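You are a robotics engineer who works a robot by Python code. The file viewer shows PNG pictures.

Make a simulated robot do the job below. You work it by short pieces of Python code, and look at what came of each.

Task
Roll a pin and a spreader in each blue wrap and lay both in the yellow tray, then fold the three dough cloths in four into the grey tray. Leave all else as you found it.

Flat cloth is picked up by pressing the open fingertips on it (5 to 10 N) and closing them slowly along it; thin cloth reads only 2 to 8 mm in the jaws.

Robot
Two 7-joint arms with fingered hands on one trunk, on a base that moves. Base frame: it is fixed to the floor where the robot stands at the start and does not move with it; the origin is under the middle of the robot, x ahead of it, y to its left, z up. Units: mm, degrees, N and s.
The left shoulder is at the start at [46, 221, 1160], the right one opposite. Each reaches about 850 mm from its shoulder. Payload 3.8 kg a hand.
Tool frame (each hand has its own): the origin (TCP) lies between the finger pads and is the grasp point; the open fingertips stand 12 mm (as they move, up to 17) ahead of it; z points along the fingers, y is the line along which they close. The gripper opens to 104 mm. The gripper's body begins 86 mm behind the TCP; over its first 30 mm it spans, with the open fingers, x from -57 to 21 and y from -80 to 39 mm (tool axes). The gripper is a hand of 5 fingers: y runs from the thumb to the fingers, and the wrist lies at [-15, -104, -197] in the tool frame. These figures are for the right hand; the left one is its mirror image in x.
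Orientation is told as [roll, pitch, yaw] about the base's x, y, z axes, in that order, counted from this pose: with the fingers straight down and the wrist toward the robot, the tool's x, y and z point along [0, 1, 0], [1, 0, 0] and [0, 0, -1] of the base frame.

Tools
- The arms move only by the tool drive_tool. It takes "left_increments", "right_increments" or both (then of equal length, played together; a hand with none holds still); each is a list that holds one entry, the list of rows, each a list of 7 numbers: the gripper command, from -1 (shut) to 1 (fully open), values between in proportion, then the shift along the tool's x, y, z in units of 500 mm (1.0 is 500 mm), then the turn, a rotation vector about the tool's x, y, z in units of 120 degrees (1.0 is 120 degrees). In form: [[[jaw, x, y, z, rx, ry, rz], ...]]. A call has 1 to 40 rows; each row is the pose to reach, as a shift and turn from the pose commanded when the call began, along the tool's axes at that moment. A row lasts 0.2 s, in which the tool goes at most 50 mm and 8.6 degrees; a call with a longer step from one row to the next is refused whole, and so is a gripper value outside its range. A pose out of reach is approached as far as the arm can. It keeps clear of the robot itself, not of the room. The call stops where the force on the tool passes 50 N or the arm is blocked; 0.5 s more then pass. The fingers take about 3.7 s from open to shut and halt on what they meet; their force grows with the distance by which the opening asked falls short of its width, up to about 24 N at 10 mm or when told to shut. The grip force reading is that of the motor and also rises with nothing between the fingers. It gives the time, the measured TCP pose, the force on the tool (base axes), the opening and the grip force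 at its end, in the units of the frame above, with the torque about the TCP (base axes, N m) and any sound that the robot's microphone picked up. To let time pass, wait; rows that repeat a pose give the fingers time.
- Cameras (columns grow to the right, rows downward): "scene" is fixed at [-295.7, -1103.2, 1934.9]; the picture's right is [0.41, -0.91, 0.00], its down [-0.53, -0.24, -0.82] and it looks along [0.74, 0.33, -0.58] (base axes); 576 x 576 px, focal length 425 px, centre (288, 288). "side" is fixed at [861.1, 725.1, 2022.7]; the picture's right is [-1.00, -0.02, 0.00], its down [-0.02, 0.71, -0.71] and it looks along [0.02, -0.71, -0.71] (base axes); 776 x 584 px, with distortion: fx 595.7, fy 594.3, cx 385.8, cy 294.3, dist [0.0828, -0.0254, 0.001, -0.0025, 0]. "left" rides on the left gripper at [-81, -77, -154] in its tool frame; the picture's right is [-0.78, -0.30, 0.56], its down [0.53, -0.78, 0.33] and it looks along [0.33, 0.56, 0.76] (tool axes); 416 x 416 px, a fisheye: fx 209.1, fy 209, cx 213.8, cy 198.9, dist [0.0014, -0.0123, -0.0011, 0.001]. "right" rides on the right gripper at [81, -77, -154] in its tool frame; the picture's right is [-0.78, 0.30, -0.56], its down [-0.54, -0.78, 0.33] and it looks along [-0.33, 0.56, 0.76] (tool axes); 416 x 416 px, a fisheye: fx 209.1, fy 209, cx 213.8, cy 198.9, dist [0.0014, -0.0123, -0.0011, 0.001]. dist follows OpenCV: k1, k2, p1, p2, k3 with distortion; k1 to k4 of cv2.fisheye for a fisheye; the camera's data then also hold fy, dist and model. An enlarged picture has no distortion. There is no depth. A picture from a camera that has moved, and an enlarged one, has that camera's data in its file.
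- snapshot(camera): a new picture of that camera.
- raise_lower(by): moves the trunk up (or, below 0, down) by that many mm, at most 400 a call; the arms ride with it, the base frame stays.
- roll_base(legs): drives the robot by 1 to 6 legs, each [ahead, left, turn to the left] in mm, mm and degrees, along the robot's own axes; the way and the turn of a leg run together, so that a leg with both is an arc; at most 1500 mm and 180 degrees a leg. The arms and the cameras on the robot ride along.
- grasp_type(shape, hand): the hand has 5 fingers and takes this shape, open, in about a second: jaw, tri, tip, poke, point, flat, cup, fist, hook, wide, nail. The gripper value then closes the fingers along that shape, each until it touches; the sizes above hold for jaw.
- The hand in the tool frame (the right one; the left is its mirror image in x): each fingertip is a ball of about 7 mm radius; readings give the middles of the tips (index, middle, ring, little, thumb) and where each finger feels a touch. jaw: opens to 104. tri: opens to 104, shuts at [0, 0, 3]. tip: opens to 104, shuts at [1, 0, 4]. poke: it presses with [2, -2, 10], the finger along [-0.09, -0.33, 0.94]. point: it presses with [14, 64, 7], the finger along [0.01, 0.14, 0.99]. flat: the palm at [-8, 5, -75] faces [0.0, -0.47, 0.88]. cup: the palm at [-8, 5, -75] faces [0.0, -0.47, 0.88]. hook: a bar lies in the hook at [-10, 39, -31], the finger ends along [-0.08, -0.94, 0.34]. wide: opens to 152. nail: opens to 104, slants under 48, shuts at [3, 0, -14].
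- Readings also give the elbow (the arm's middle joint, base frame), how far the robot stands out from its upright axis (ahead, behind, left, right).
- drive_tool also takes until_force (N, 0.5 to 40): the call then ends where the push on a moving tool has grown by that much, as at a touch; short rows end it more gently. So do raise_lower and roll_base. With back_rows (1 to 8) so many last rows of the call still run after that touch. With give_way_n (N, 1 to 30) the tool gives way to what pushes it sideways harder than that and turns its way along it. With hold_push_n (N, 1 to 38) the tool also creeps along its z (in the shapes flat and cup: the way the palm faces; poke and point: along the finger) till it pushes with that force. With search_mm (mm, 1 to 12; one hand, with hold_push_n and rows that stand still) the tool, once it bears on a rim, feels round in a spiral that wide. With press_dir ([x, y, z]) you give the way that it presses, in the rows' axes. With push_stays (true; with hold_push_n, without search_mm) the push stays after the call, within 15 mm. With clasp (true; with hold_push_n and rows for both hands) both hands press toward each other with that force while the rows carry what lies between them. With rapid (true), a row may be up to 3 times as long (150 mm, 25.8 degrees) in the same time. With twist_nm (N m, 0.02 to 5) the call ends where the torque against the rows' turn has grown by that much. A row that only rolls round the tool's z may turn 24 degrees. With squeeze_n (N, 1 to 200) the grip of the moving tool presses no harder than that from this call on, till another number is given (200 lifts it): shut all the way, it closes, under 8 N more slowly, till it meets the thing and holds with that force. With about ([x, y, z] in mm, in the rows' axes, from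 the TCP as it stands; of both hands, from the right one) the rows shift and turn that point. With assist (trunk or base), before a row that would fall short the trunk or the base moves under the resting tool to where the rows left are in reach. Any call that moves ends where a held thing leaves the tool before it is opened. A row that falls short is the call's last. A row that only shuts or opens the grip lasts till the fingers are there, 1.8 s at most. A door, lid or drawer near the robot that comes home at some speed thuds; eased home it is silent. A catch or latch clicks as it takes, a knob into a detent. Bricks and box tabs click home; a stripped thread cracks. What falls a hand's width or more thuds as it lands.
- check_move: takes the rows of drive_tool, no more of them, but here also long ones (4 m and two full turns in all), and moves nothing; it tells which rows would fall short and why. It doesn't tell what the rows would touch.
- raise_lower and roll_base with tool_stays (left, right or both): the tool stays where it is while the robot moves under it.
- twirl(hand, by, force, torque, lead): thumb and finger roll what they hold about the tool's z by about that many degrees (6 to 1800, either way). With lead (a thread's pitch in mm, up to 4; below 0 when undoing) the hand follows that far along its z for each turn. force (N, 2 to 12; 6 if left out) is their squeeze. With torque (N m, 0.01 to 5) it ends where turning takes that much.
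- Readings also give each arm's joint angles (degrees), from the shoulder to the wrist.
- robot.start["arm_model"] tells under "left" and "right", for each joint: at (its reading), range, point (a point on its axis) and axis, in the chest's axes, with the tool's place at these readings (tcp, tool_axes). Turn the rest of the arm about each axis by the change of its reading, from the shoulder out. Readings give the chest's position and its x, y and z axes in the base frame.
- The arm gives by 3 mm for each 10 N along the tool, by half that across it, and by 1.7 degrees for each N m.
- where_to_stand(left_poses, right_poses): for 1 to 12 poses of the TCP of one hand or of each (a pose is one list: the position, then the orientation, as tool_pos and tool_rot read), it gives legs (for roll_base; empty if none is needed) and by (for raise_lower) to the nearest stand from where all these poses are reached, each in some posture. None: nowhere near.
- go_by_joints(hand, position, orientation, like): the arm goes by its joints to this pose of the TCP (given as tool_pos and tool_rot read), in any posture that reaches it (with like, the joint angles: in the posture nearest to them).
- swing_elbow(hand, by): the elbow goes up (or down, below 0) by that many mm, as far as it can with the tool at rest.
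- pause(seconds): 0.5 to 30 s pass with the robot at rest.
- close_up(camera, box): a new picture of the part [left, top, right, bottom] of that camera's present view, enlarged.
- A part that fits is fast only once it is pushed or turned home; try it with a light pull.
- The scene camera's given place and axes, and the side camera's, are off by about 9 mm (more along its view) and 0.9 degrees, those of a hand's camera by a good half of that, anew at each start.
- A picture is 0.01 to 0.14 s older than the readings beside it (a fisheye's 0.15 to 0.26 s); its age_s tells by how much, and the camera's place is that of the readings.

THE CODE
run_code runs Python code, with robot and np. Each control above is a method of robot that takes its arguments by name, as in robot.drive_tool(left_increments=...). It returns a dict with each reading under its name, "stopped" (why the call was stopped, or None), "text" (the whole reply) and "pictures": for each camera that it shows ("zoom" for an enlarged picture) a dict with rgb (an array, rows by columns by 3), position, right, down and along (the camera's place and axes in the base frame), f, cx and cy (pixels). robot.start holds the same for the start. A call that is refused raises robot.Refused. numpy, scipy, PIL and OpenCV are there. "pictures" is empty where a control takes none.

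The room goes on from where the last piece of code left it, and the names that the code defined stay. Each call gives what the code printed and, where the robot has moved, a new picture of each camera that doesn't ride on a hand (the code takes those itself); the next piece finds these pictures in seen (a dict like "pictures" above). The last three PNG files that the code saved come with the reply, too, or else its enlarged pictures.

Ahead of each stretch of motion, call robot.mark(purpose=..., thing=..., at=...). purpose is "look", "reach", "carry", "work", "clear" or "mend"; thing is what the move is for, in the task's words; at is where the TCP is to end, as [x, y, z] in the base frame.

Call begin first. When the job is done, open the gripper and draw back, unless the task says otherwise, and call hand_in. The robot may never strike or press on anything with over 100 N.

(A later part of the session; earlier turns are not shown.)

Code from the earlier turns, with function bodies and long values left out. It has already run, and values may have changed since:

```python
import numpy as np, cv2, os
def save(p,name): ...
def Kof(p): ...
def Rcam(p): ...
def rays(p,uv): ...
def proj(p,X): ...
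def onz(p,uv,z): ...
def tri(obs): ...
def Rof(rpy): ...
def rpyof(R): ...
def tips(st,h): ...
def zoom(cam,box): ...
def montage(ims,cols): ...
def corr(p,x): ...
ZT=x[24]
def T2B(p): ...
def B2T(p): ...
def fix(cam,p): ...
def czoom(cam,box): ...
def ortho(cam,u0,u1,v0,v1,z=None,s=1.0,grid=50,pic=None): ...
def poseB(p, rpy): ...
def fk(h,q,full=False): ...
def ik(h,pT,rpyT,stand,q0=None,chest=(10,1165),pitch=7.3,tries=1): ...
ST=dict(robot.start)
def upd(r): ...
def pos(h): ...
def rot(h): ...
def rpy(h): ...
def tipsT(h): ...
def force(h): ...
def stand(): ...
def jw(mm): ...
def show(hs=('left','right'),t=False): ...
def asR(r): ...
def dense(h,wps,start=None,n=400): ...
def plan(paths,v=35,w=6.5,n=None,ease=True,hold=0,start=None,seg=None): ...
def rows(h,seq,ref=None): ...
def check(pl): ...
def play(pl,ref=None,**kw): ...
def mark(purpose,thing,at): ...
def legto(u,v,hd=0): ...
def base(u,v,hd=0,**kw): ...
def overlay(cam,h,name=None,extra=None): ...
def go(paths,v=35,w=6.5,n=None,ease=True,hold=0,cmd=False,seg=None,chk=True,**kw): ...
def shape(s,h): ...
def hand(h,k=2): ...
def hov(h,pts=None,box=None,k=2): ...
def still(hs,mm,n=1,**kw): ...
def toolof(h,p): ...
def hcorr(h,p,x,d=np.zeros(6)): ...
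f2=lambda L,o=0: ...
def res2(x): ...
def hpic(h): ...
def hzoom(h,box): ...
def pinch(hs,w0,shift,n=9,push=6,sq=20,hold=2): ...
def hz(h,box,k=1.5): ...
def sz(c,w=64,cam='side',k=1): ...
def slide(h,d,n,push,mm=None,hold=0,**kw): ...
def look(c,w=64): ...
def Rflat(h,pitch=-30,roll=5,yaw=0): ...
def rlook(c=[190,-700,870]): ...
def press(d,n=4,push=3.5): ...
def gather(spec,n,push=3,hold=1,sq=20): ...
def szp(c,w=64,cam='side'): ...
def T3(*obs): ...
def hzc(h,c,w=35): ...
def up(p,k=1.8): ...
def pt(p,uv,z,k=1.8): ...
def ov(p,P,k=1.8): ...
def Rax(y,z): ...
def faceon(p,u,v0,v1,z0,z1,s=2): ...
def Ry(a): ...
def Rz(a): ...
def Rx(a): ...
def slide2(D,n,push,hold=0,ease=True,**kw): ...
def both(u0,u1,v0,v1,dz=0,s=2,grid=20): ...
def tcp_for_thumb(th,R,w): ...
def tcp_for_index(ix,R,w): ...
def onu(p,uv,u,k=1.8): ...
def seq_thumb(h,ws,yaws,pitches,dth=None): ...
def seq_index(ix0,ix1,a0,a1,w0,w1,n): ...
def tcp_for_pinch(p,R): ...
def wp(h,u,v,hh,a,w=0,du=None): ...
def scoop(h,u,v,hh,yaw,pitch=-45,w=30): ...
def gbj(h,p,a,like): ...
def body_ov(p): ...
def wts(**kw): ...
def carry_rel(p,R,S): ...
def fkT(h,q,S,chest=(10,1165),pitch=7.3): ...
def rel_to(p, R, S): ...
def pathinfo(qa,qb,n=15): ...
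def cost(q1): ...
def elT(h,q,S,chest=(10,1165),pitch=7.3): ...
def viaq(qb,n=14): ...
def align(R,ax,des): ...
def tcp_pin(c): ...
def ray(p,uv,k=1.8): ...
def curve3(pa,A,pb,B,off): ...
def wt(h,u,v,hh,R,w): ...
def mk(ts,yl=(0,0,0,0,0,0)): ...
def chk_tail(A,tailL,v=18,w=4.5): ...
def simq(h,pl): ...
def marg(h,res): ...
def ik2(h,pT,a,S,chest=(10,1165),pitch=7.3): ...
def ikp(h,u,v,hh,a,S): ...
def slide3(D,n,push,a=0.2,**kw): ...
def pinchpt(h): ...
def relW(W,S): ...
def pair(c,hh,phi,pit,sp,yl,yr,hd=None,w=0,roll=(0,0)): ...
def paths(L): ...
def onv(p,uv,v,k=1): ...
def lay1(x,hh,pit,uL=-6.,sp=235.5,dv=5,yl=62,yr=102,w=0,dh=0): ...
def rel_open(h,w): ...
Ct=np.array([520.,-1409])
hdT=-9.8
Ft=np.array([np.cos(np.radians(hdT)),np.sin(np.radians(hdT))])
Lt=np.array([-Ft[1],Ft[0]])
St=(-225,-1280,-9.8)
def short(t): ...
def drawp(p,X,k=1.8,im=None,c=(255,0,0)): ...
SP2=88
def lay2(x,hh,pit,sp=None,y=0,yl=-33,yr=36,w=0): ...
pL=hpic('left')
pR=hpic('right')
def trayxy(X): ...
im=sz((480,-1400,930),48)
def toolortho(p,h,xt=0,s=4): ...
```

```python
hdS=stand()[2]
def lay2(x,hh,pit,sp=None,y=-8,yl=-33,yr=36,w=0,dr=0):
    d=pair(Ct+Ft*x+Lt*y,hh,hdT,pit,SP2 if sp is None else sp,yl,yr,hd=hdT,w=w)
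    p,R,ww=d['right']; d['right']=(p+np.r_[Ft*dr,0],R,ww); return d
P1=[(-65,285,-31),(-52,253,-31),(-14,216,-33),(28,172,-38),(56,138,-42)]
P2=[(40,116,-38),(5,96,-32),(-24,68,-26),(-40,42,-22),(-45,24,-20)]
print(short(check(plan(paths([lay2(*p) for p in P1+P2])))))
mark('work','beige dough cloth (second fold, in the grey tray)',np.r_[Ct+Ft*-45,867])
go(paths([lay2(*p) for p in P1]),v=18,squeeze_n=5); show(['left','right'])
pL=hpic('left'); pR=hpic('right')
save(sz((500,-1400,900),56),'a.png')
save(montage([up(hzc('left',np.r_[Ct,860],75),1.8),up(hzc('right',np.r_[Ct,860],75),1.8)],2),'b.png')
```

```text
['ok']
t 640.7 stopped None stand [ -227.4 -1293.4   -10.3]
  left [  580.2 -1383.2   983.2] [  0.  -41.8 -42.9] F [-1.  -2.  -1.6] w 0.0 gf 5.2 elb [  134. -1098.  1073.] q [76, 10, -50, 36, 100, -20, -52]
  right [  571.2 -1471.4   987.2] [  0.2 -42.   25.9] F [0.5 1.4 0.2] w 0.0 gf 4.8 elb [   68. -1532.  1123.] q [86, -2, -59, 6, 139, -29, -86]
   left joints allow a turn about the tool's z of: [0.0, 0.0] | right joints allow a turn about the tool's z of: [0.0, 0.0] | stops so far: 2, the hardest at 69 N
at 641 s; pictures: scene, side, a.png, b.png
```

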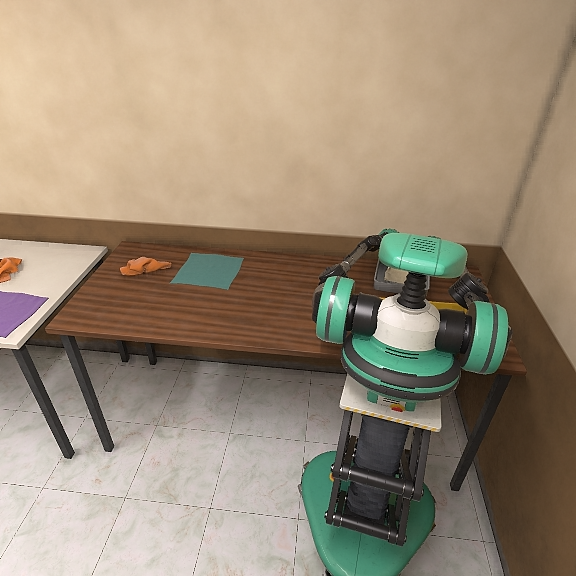

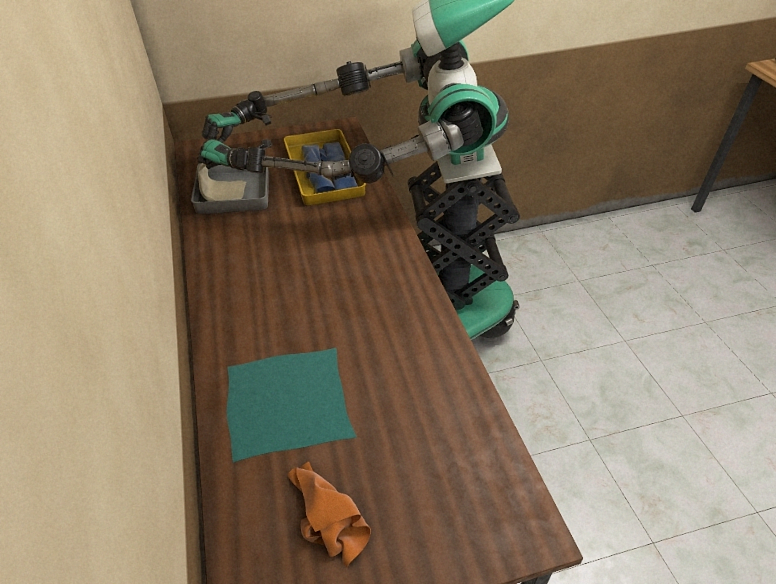

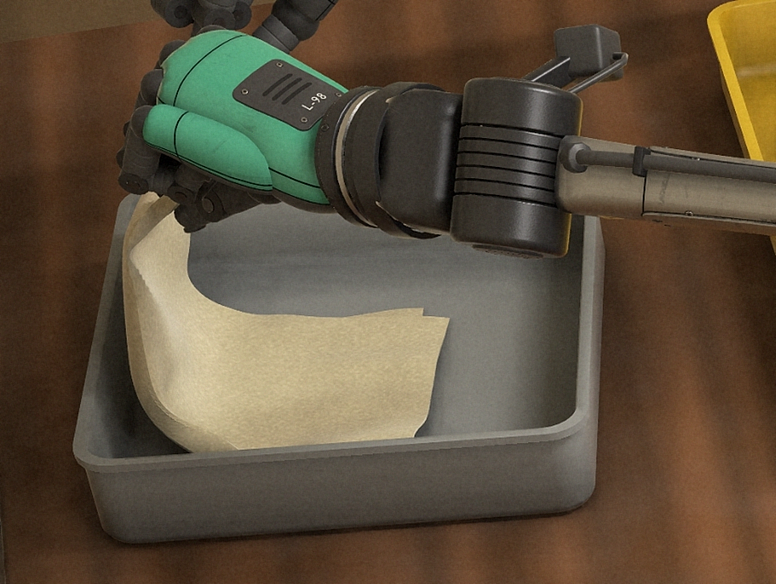

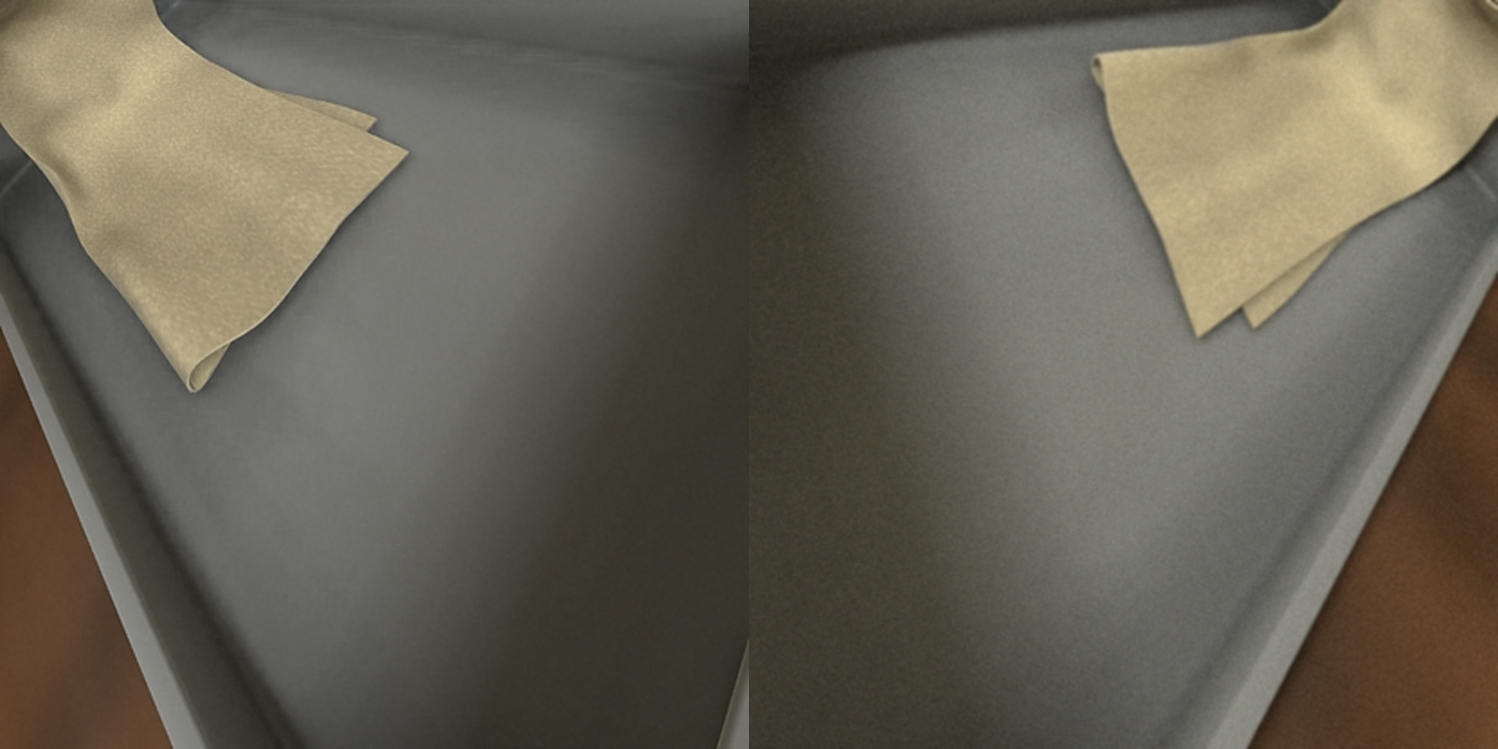

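```python
pL=hzc('left',np.r_[Ct,860],75); pR=hzc('right',np.r_[Ct,860],75)
print('L',[trayxy(pt(pL,uv,851)) for uv in[(192,390),(408,152),(376,119),(80,240)]])
print('R',[trayxy(pt(pR,uv,856)) for uv in[(346,60),(449,337),(504,328),(640,205)]])
for a,b in[((192,385),(346,62)),((408,152),(449,337)),((376,119),(504,328))]:
    X,e=T3((pL,a,1.8),(pR,b,1.8)); print(X,e,trayxy(X))
print(trayxy(pinchpt('left')),trayxy(pinchpt('right')))
```

```text
L [array([-27.,  68.]), array([-40., -51.]), array([-28., -61.]), array([40., 66.])]
R [array([-23.,  86.]), array([-33., -44.]), array([-20., -54.]), array([ 53., -52.])]
[  496. -1337.    34.] [2.9, 2.9] [-36.  67.]
[  473. -1447.    20.] [4.3, 4.3] [-40. -45.]
[  483. -1459.    20.] [4.7, 4.7] [-28. -56.]
[56. 35.] [ 62. -52.]
at 641 s; pictures: 1866_zoom.png, 1869_zoom.png
```

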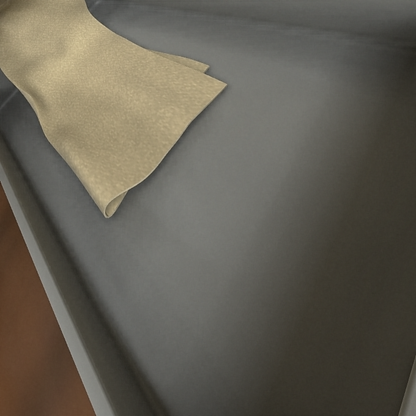

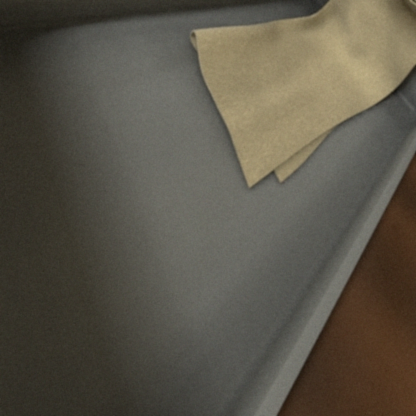

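```python
mark('work','beige dough cloth (second fold, in the grey tray)',np.r_[Ct+Ft*-16,873])
W=[lay2(46,116,-39,y=-3),lay2(24,96,-35,y=2),lay2(2,71,-32,y=6),lay2(-10,48,-30,y=8),lay2(-14,34,-30,y=8)]
go(paths(W),v=14,squeeze_n=5); show(['left','right'])
pL=hzc('left',np.r_[Ct,865],60); pR=hzc('right',np.r_[Ct,865],60)
save(sz((500,-1400,880),48),'a.png')
save(montage([up(pL),up(pR)],2),'b.png')
```

```text
t 643.6 stopped None stand [ -227.3 -1293.4   -10.3]
  left [  514.6 -1354.7   880.8] [  0.1 -30.4 -43.1] F [-1.  -2.5 -1.6] w 0.0 gf 4.7 elb [  119. -1026.  1043.] q [70, 25, -68, 59, 73, -17, -10]
  right [  509.1 -1444.2   886.7] [ -0.  -30.2  26.2] F [0.5 2.4 0.1] w 0.0 gf 4.8 elb [   41. -1628.  1095.] q [84, 19, -96, 49, 120, -9, -35]
   left joints allow a turn about the tool's z of: [0.0, 0.0] | right joints allow a turn about the tool's z of: [0.0, -20.0] | stops so far: 2, the hardest at 69 N
at 644 s; pictures: scene, side, a.png, b.png
```

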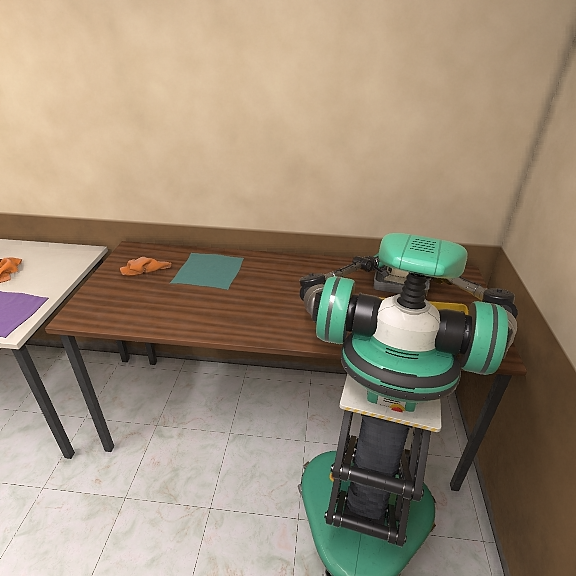

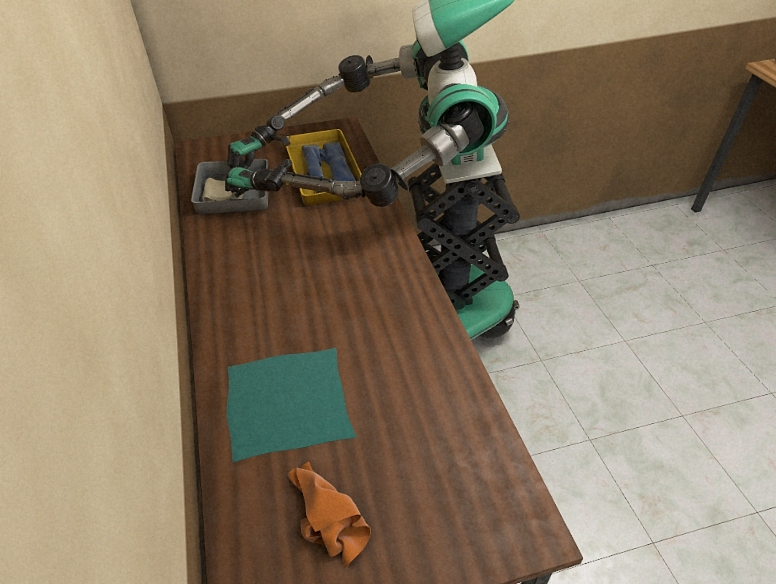

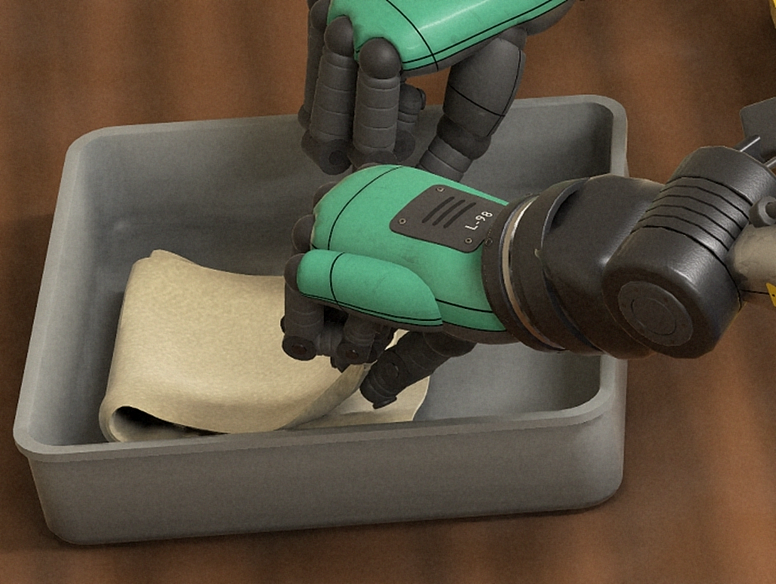

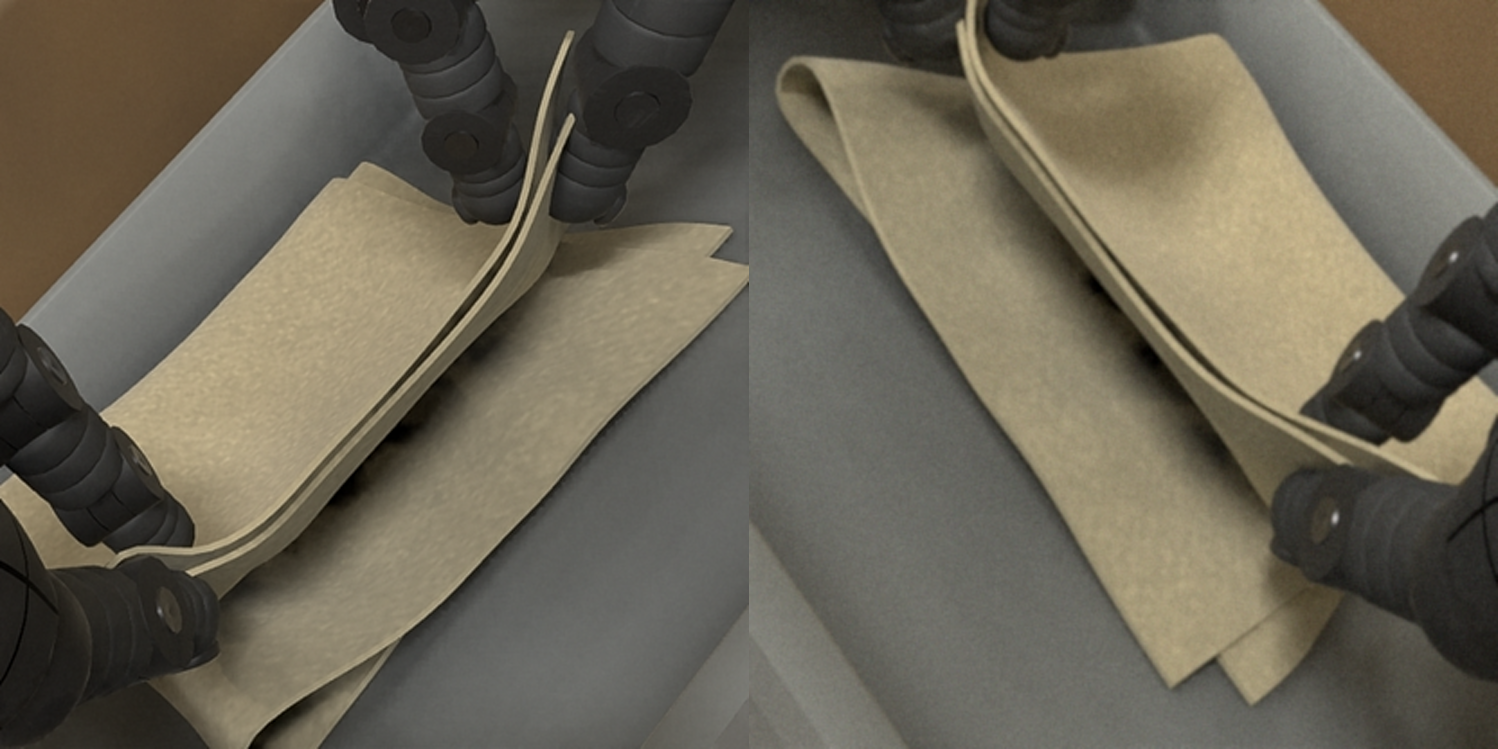

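```python
for z in (850,855): print('L',z,[trayxy(pt(pL,uv,z)) for uv in[(560,470),(440,605),(730,227),(400,635)]])
for z in (855,860): print('R',z,[trayxy(pt(pR,uv,z)) for uv in[(422,686),(503,703),(280,460),(28,100)]])
for nm,a,b in[('bot2',(731,228),(503,703)),('heldA',(572,116),(596,462)),('heldB',(571,33),(690,478)),('Lheld',(120,555),(212,24))]:
    X,e=T3((pL,a,1.8),(pR,b,1.8)); print(nm,X,e,trayxy(X))
print(trayxy(pinchpt('left')),trayxy(pinchpt('right')))
```

```text
L 850 [array([-42.,  -1.]), array([-41.,  27.]), array([-38., -56.]), array([-39.,  35.])]
L 855 [array([-48.,   1.]), array([-47.,  29.]), array([-44., -51.]), array([-44.,  36.])]
R 855 [array([-34., -46.]), array([-23., -56.]), array([-30.,  -5.]), array([-26.,  77.])]
R 860 [array([-40., -46.]), array([-28., -56.]), array([-35.,  -7.]), array([-32.,  71.])]
bot2 [  477. -1458.    14.] [7.1, 7.1] [-34. -56.]
heldA [  477. -1442.    54.] [6.9, 6.9] [-37. -40.]
heldB [  477. -1452.    62.] [6.6, 6.6] [-35. -50.]
Lheld [  506. -1350.    49.] [1.6, 1.6] [-24.  56.]
[-14.  52.] [ -4. -36.]
at 644 s; pictures: none, as the robot has not moved
```

```python
go(paths([lay2(-21,27,-31,y=7)]),n=3)
mark('clear','beige dough cloth (in the grey tray)',np.r_[Ct+Ft*-80,990])
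go({h:[rel_open(h,16)] for h in('left','right')},n=4,ease=False)
F3=np.r_[Ft,0]; L3=np.r_[Lt,0]; Z3=np.array([0,0,1.])
go({h:[(pos(h)-F3*17+L3*s*7+Z3*6,None,20),(pos(h)-F3*30+L3*s*12+Z3*40,None,26),(pos(h)-F3*70+L3*s*30+Z3*110,None,40)] for h,s in(('left',1),('right',-1))},v=18); show(['left','right'])
pL=hzc('left',np.r_[Ct+Ft*25,865],50); pR=hzc('right',np.r_[Ct+Ft*25,865],50)
save(sz((520,-1400,870),48),'a.png')
save(montage([up(pL),up(pR)],2),'b.png')
```

```text
t 648.6 stopped None stand [ -227.3 -1293.4   -10.3]
  left [  448.3 -1317.5   987.9] [  0.  -30.9 -42.3] F [-0.5 -0.7 -1.1] w 39.6 gf 0.1 elb [  93. -940. 1060.] q [68, 43, -59, 92, 53, -33, 17]
  right [  432.6 -1459.5   992.3] [  0.1 -30.8  26. ] F [ 0.4 -0.1 -0.5] w 40.5 gf 0.0 elb [    2. -1676.  1262.] q [124, 28, -139, 86, 140, 9, -18]
   left joints allow a turn about the tool's z of: [10.0, -180.0] | right joints allow a turn about the tool's z of: [0.0, -10.0] | stops so far: 2, the hardest at 69 N
at 649 s; pictures: scene, side, a.png, b.png
```

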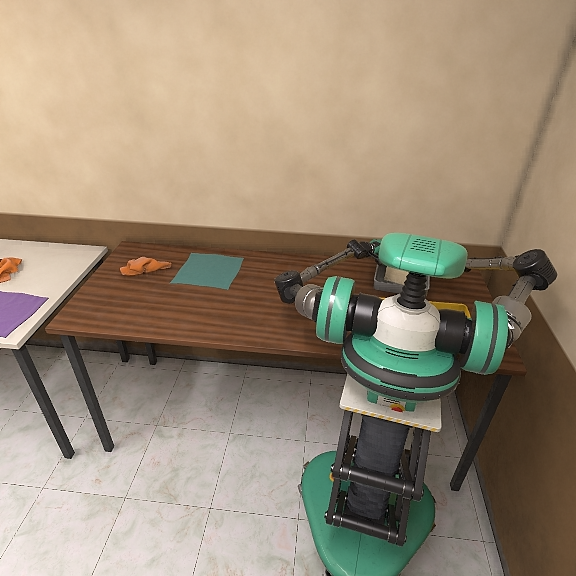

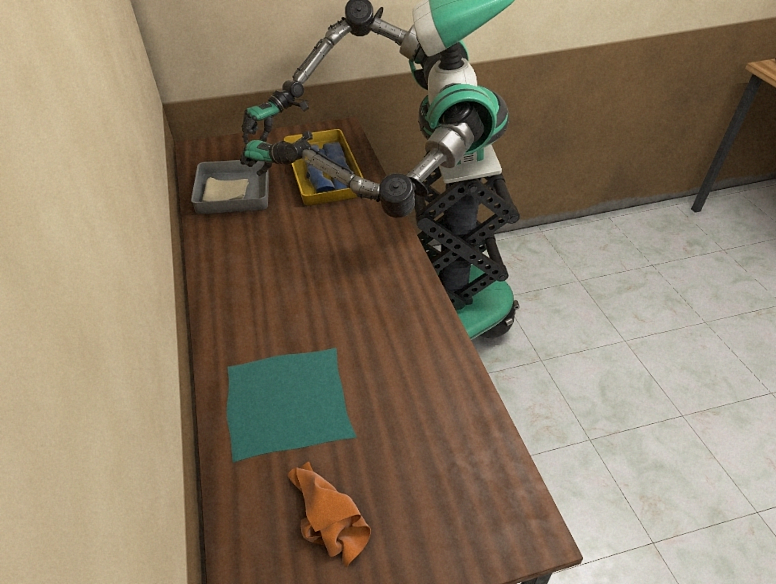

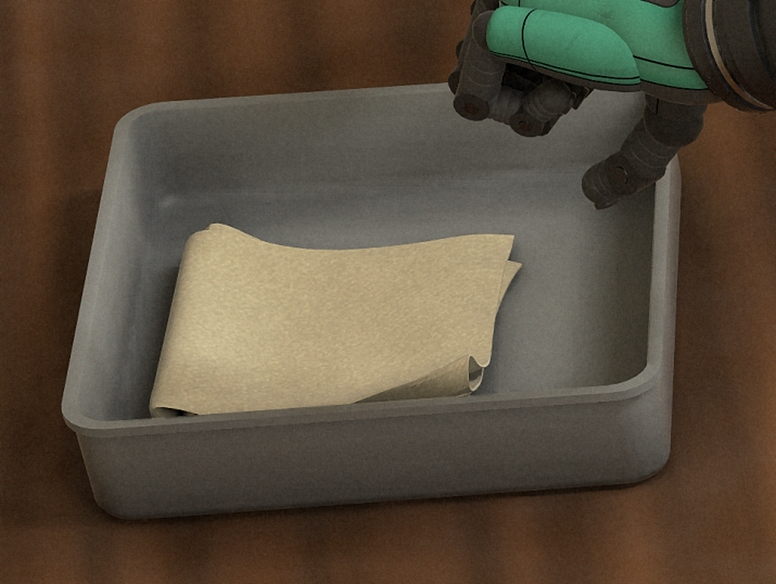

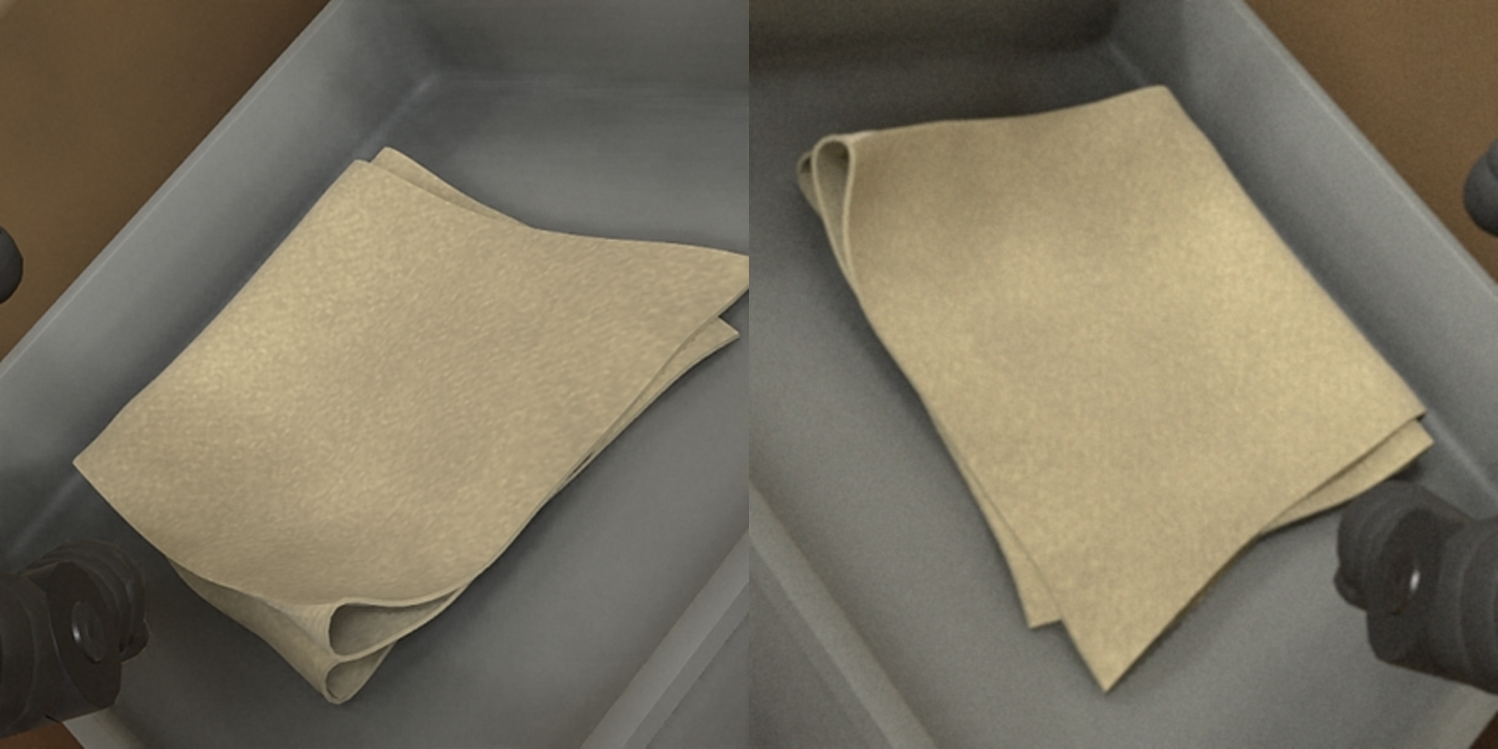

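```python
RD=Rof((0,-6,0))
SG=(-322,-510,0)
mark('reach','green dough cloth',(435,-397,848))
base(*SG); show(['left','right'])
save(ortho('side',300,680,-700,-300,z=ZT+1,s=2,grid=20),'a.png')
save(montage(both(300,480,-700,-320,dz=1,s=2.4,grid=20),1),'b.png')
A={'left':[wt('left',392,-397,30,RD,70),wt('left',392,-397,8,RD,70),wt('left',15,-397,8,RD,70)],'right':[wt('right',388,-623,30,RD,70),wt('right',388,-623,8,RD,70),wt('right',22,-623,8,RD,70)]}
print(short(check(plan(A))))
```

```text
t 653.4 stopped None stand [-326.3 -511.9    0.8]
  left [ 344.  -413.4  987.8] [ -0.1 -30.9 -31.6] F [-0.5 -0.3 -0.8] w 39.6 gf 0.0 elb [ -74. -110. 1060.] q [68, 43, -59, 92, 53, -33, 17]
  right [ 354.5 -556.   993.4] [  0.  -30.8  36.8] F [0.4 0.2 0.1] w 40.5 gf 0.0 elb [ -28. -851. 1263.] q [124, 28, -139, 86, 140, 9, -18]
   stops so far: 2, the hardest at 69 N
['right hand would fall short: row 4, 5, 6, 7, 8, 9, 10, 11, 12, 13, 14, 15, 16, 17, 18, 19, 20, 21, 22, 23, 24, 25, 26 (row 4: joint 3, 5 at its end ; short by 8.0 mm and ']
at 653 s; pictures: scene, side, a.png, b.png
```

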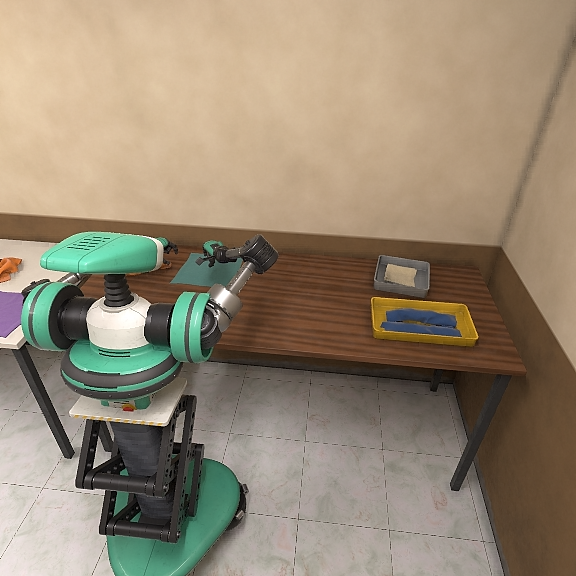

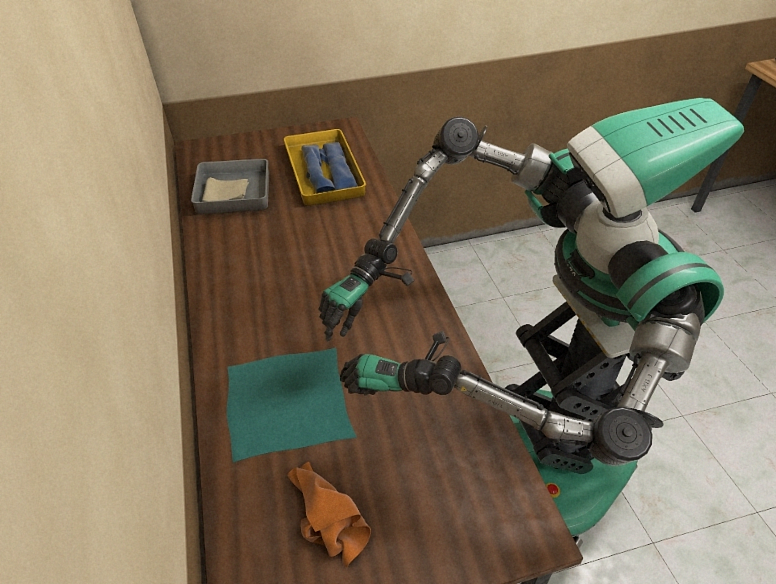

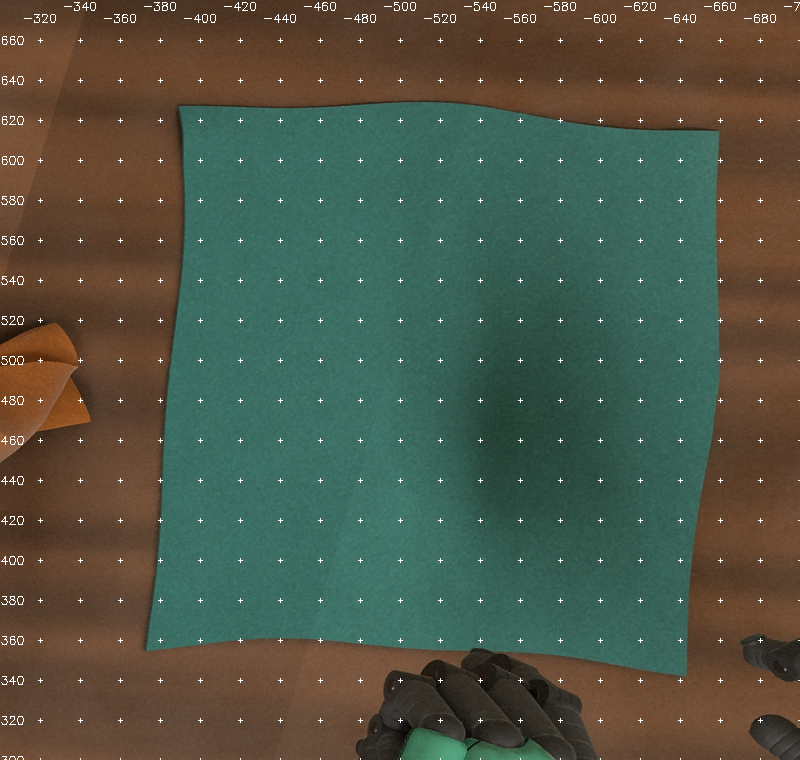

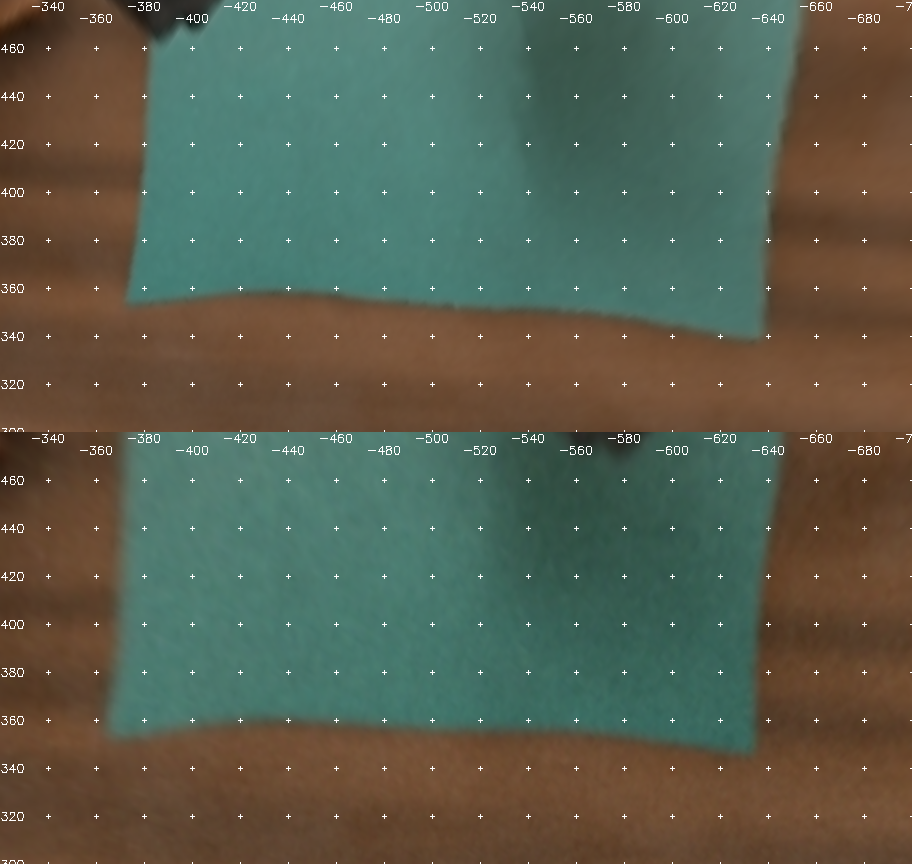

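```python
tR=[wt('right',385,-616,30,RD,70),wt('right',385,-616,8,RD,70),wt('right',22,-616,8,RD,70)]
import itertools
res=[]
for du,dv,hh,pit,yaw in itertools.product((40,90),(-30,-70),(110,),(-40,-25,-10),(30,12,-5)):
    via=(np.array([354+du,-556+dv,848+hh]),Rof((0,pit,yaw)),55)
    s=short(check(plan({'right':[via]+tR})))
    print(du,dv,hh,pit,yaw,s[0][27:60] if s!=['ok'] else 'OK')
print(ik2('right',tR[0][0],RD,stand()))
```

```text
40 -30 110 -40 30 : row 7, 8, 9, 10, 11, 12, 13, 14
40 -30 110 -40 12 : row 5, 6, 7, 8, 9, 10, 11, 12, 
40 -30 110 -40 -5 : row 4, 5, 6, 7, 8, 9, 10, 11, 1
40 -30 110 -25 30 : row 5, 6, 7, 8, 9 (row 5: joint
40 -30 110 -25 12 : row 4, 5, 6, 7, 8, 9, 10, 11, 1
40 -30 110 -25 -5 : row 4, 5, 6, 7, 8, 9, 10, 11, 1
40 -30 110 -10 30 OK
40 -30 110 -10 12 : row 4, 5, 6, 7, 8, 9, 10, 11, 1
40 -30 110 -10 -5 : row 4, 5, 6, 7, 8, 9, 10, 11, 1
40 -70 110 -40 30 : row 9, 10, 11, 12, 13, 14, 15, 
40 -70 110 -40 12 : row 6, 7, 8, 9, 10, 11, 12, 13,
40 -70 110 -40 -5 : row 4, 5, 6, 7, 8, 9, 10, 11, 1
40 -70 110 -25 30 : row 7, 8 (row 7: joint 3, 5 at 
40 -70 110 -25 12 : row 4, 5, 6, 7, 8, 9, 10, 11, 1
40 -70 110 -25 -5 : row 4, 5, 6, 7, 8, 9, 10, 11, 1
40 -70 110 -10 30 OK
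40 -70 110 -10 12 : row 4, 5, 6, 7, 8, 9, 10, 11, 1
40 -70 110 -10 -5 : row 4, 5, 6, 7, 8, 9, 10, 11, 1
90 -30 110 -40 30 : row 9, 10, 11, 12, 13, 14, 15, 
90 -30 110 -40 12 : row 6, 7, 8, 9, 10, 11, 12, 13,
90 -30 110 -40 -5 : row 4, 5, 6, 7, 8, 9, 10, 11, 1
90 -30 110 -25 30 OK
90 -30 110 -25 12 : row 4, 5, 6, 7, 8, 9, 10, 11, 1
90 -30 110 -25 -5 : row 4, 5, 6, 7, 8, 9, 10, 11, 1
90 -30 110 -10 30 OK
90 -30 110 -10 12 OK
90 -30 110 -10 -5 : row 4, 5, 6, 7, 8, 9, 10, 11, 1
90 -70 110 -40 30 : row 10, 11, 12, 13, 14, 15, 16,
90 -70 110 -40 12 : row 7, 8, 9, 10, 11, 12, 13, 14
90 -70 110 -40 -5 : row 5, 6, 7, 8, 9, 10, 11, 12, 
90 -70 110 -25 30 OK
90 -70 110 -25 12 : row 5, 6, 7, 8, 9, 10, 11, 12, 
90 -70 110 -25 -5 : row 4, 5, 6, 7, 8, 9, 10, 11, 1
90 -70 110 -10 30 OK
90 -70 110 -10 12 OK
90 -70 110 -10 -5 : row 4, 5, 6, 7, 8, 9, 10, 11 (r
(0.0, array([ 86.,  16., -84.,  48.,  52., -50.,  44.]), array([  11., -781., 1107.]), array([ 626., -128., 1071.]))
at 653 s; pictures: scene, side
```

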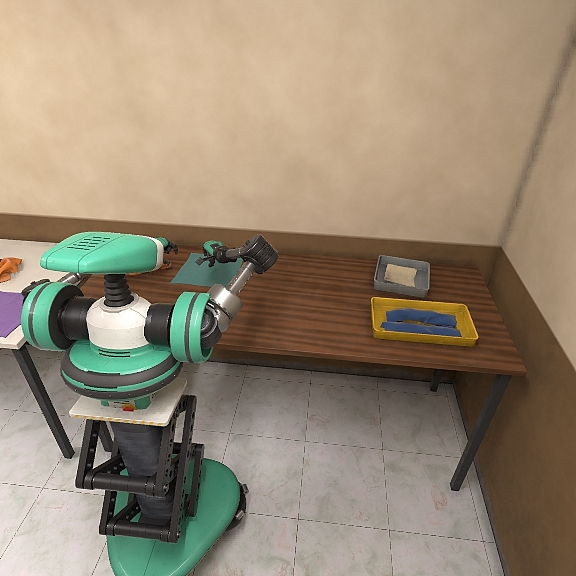

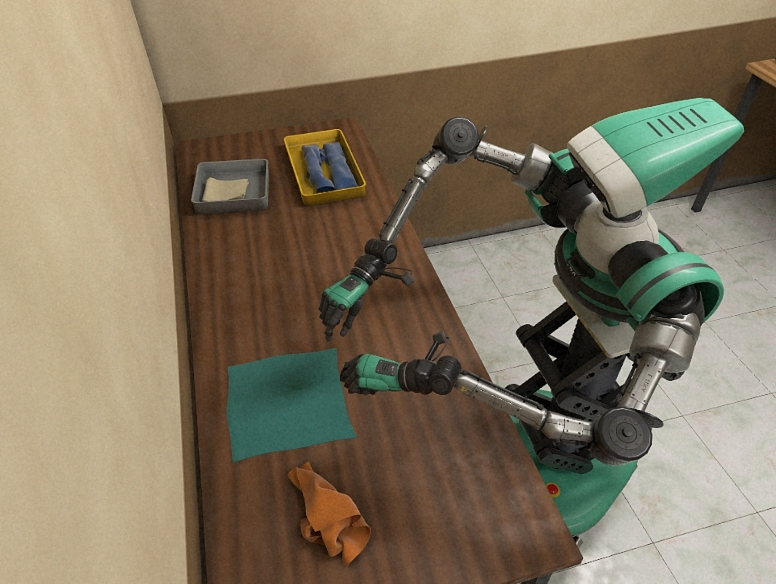

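```python
A={'left':[(np.array([400,-405,945.]),Rof((0,-14,-20)),55),wt('left',393,-400,32,RD,70),wt('left',393,-400,11,RD,70)],
   'right':[(np.array([414,-600,955.]),Rof((0,-10,27)),55),wt('right',387,-614,32,RD,70),wt('right',387,-614,12,RD,70)]}
go(A,v=22,w=6); show(['left','right']); print(tipsT('left')[[0,4]].round(0),tipsT('right')[[0,4]].round(0))
press(['left','right'],5,3); show(['left','right']); print(tipsT('left')[[0,4]].round(0),tipsT('right')[[0,4]].round(0))
save(montage([up(hzc('left',[393,-400,845],40),1.5),up(hzc('right',[387,-614,850],40),1.5)],2),'a.png')
save(montage(both(320,500,-690,-340,dz=1,s=2.4,grid=20),1),'b.png')
```

```text
t 656.8 stopped None stand [-326.2 -512.3    0.8]
  left [ 434.8 -401.5  861.2] [-0.1 -6.1  0.1] F [ 0.4 -0.2  0. ] w 71.9 gf 0.1 elb [  -0. -279. 1081.] q [79, 7, -67, 34, 41, -48, 33]
  right [ 428.8 -614.5  866.2] [-0.2 -6.1 -0.1] F [ 0.4 -0.7  0.7] w 67.8 gf 0.0 elb [  16. -732. 1174.] q [104, 4, -143, 42, 102, -28, 50]
   left joints allow a turn about the tool's z of: [20.0, -20.0] | right joints allow a turn about the tool's z of: [30.0, -10.0] | stops so far: 2, the hardest at 69 N
[[ 477. -402.  862.]
 [ 392. -402.  853.]] [[ 471. -615.  866.]
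 [ 386. -615.  858.]]
t 658.1 stopped None stand [-326.2 -512.3    0.8]
  left [ 434.9 -401.2  855.2] [-0.1 -6.1  0.1] F [-0.3 -0.1 -0.4] w 71.9 gf 0.0 elb [  -0. -283. 1080.] q [79, 6, -67, 33, 41, -47, 32]
  right [ 428.9 -614.1  865.8] [-0.1 -5.9 -0.1] F [ 0.8 -0.9  3. ] w 68.2 gf 0.0 elb [  16. -732. 1172.] q [104, 4, -142, 41, 102, -29, 49]
   left_mean force: [0.24, -0.26, -0.13] | right_mean force: [0.94, -0.35, 2.62] | left joints allow a turn about the tool's z of: [20.0, -20.0] | right joints allow a turn about the tool's z of: [30.0, -10.0] | stops so far: 2, the hardest at 69 N
[[ 477. -402.  856.]
 [ 392. -402.  847.]] [[ 471. -614.  866.]
 [ 386. -614.  858.]]
at 658 s; pictures: scene, side, a.png, b.png
```

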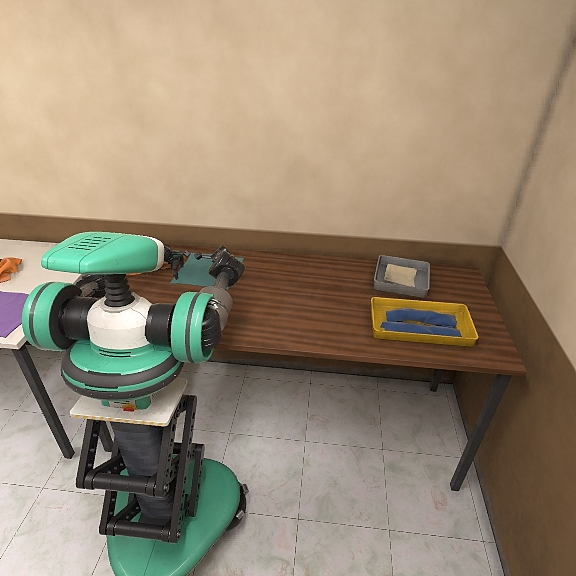

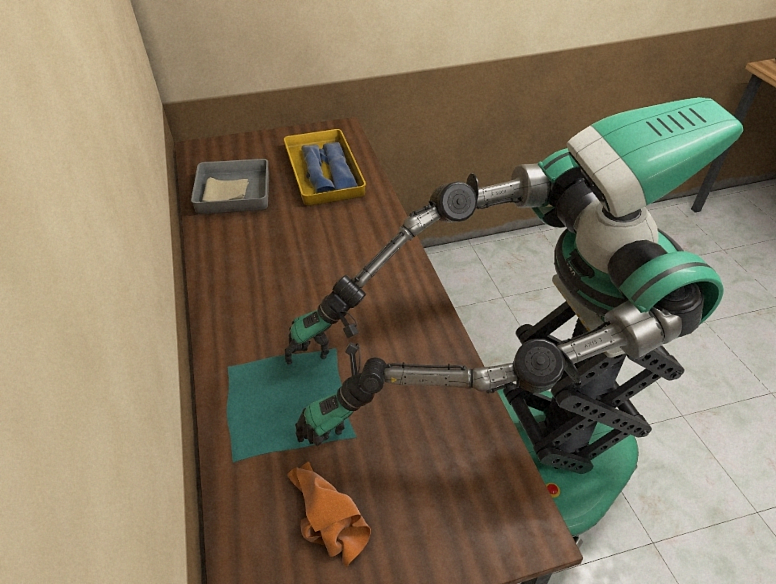

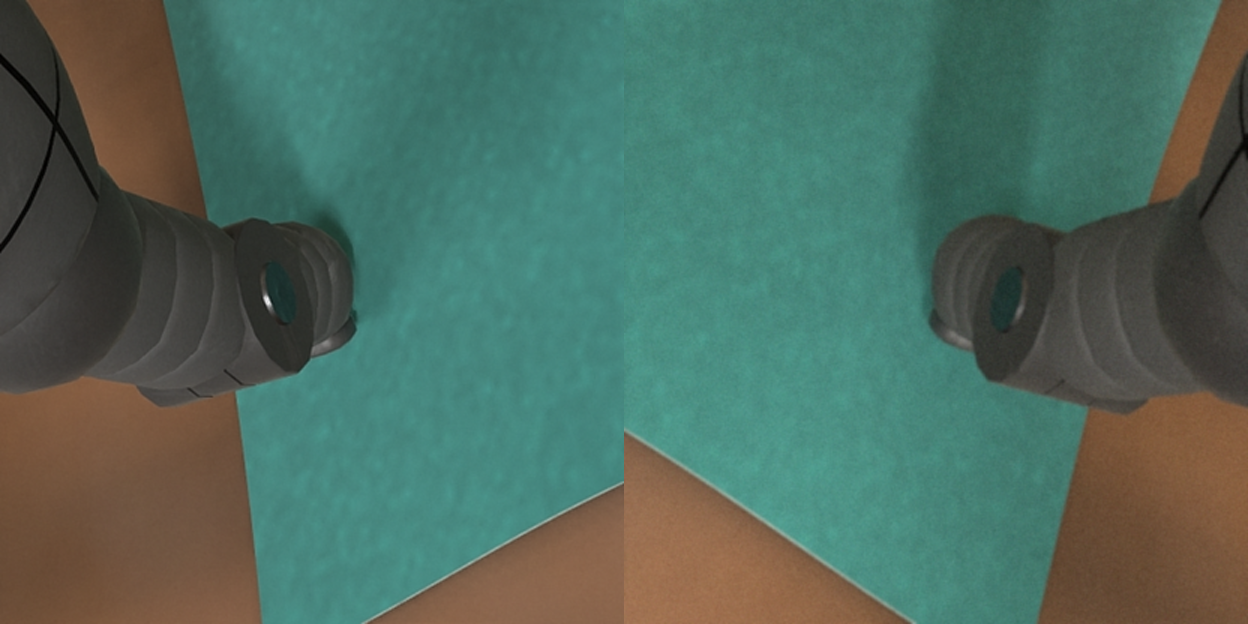

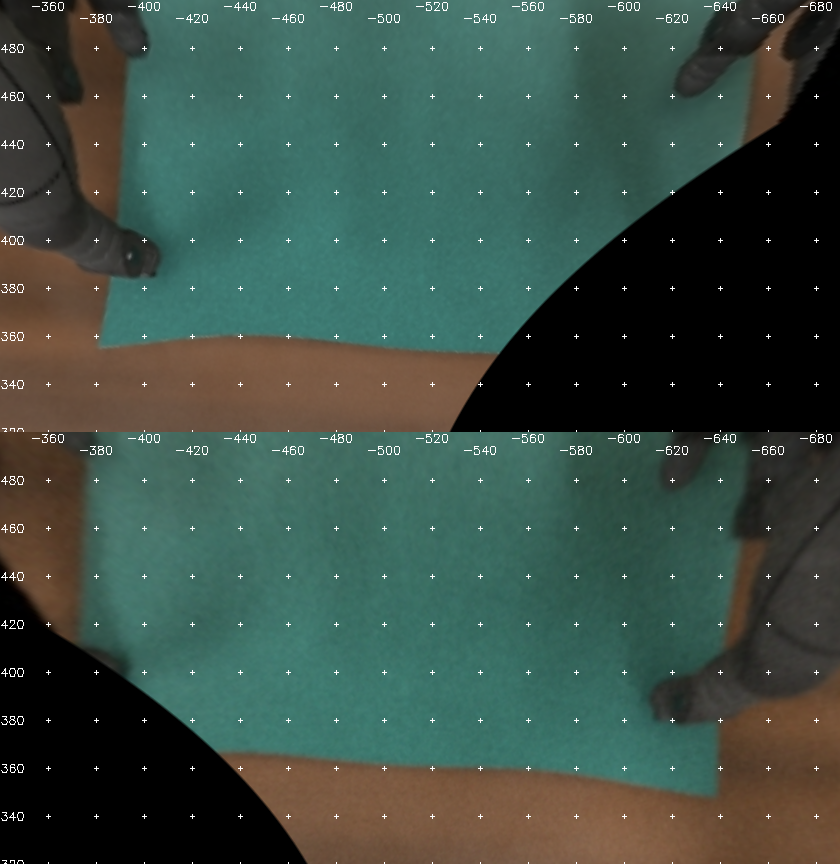

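```python
press(['left'],4,3); show(['left','right']); print(tipsT('left')[[0,4]].round(0),tipsT('right')[[0,4]].round(0))
```

```text
t 659.1 stopped None stand [-326.2 -512.3    0.8]
  left [ 434.9 -401.   854.6] [-0.1 -6.   0.1] F [ 0.1 -0.1  2.8] w 71.5 gf 0.0 elb [   0. -285. 1080.] q [79, 6, -66, 32, 41, -47, 32]
  right [ 428.4 -614.2  866. ] [-0.2 -6.   0. ] F [ 0.8 -1.1  3. ] w 67.5 gf 0.0 elb [  16. -732. 1172.] q [104, 4, -142, 41, 102, -29, 49]
   left_mean force: [0.21, -0.23, 2.03] | right_mean force: [1.02, -0.63, 2.83] | left joints allow a turn about the tool's z of: [20.0, -20.0] | stops so far: 2, the hardest at 69 N
[[ 478. -401.  855.]
 [ 392. -402.  847.]] [[ 471. -614.  866.]
 [ 387. -614.  859.]]
at 659 s; pictures: scene, side
```

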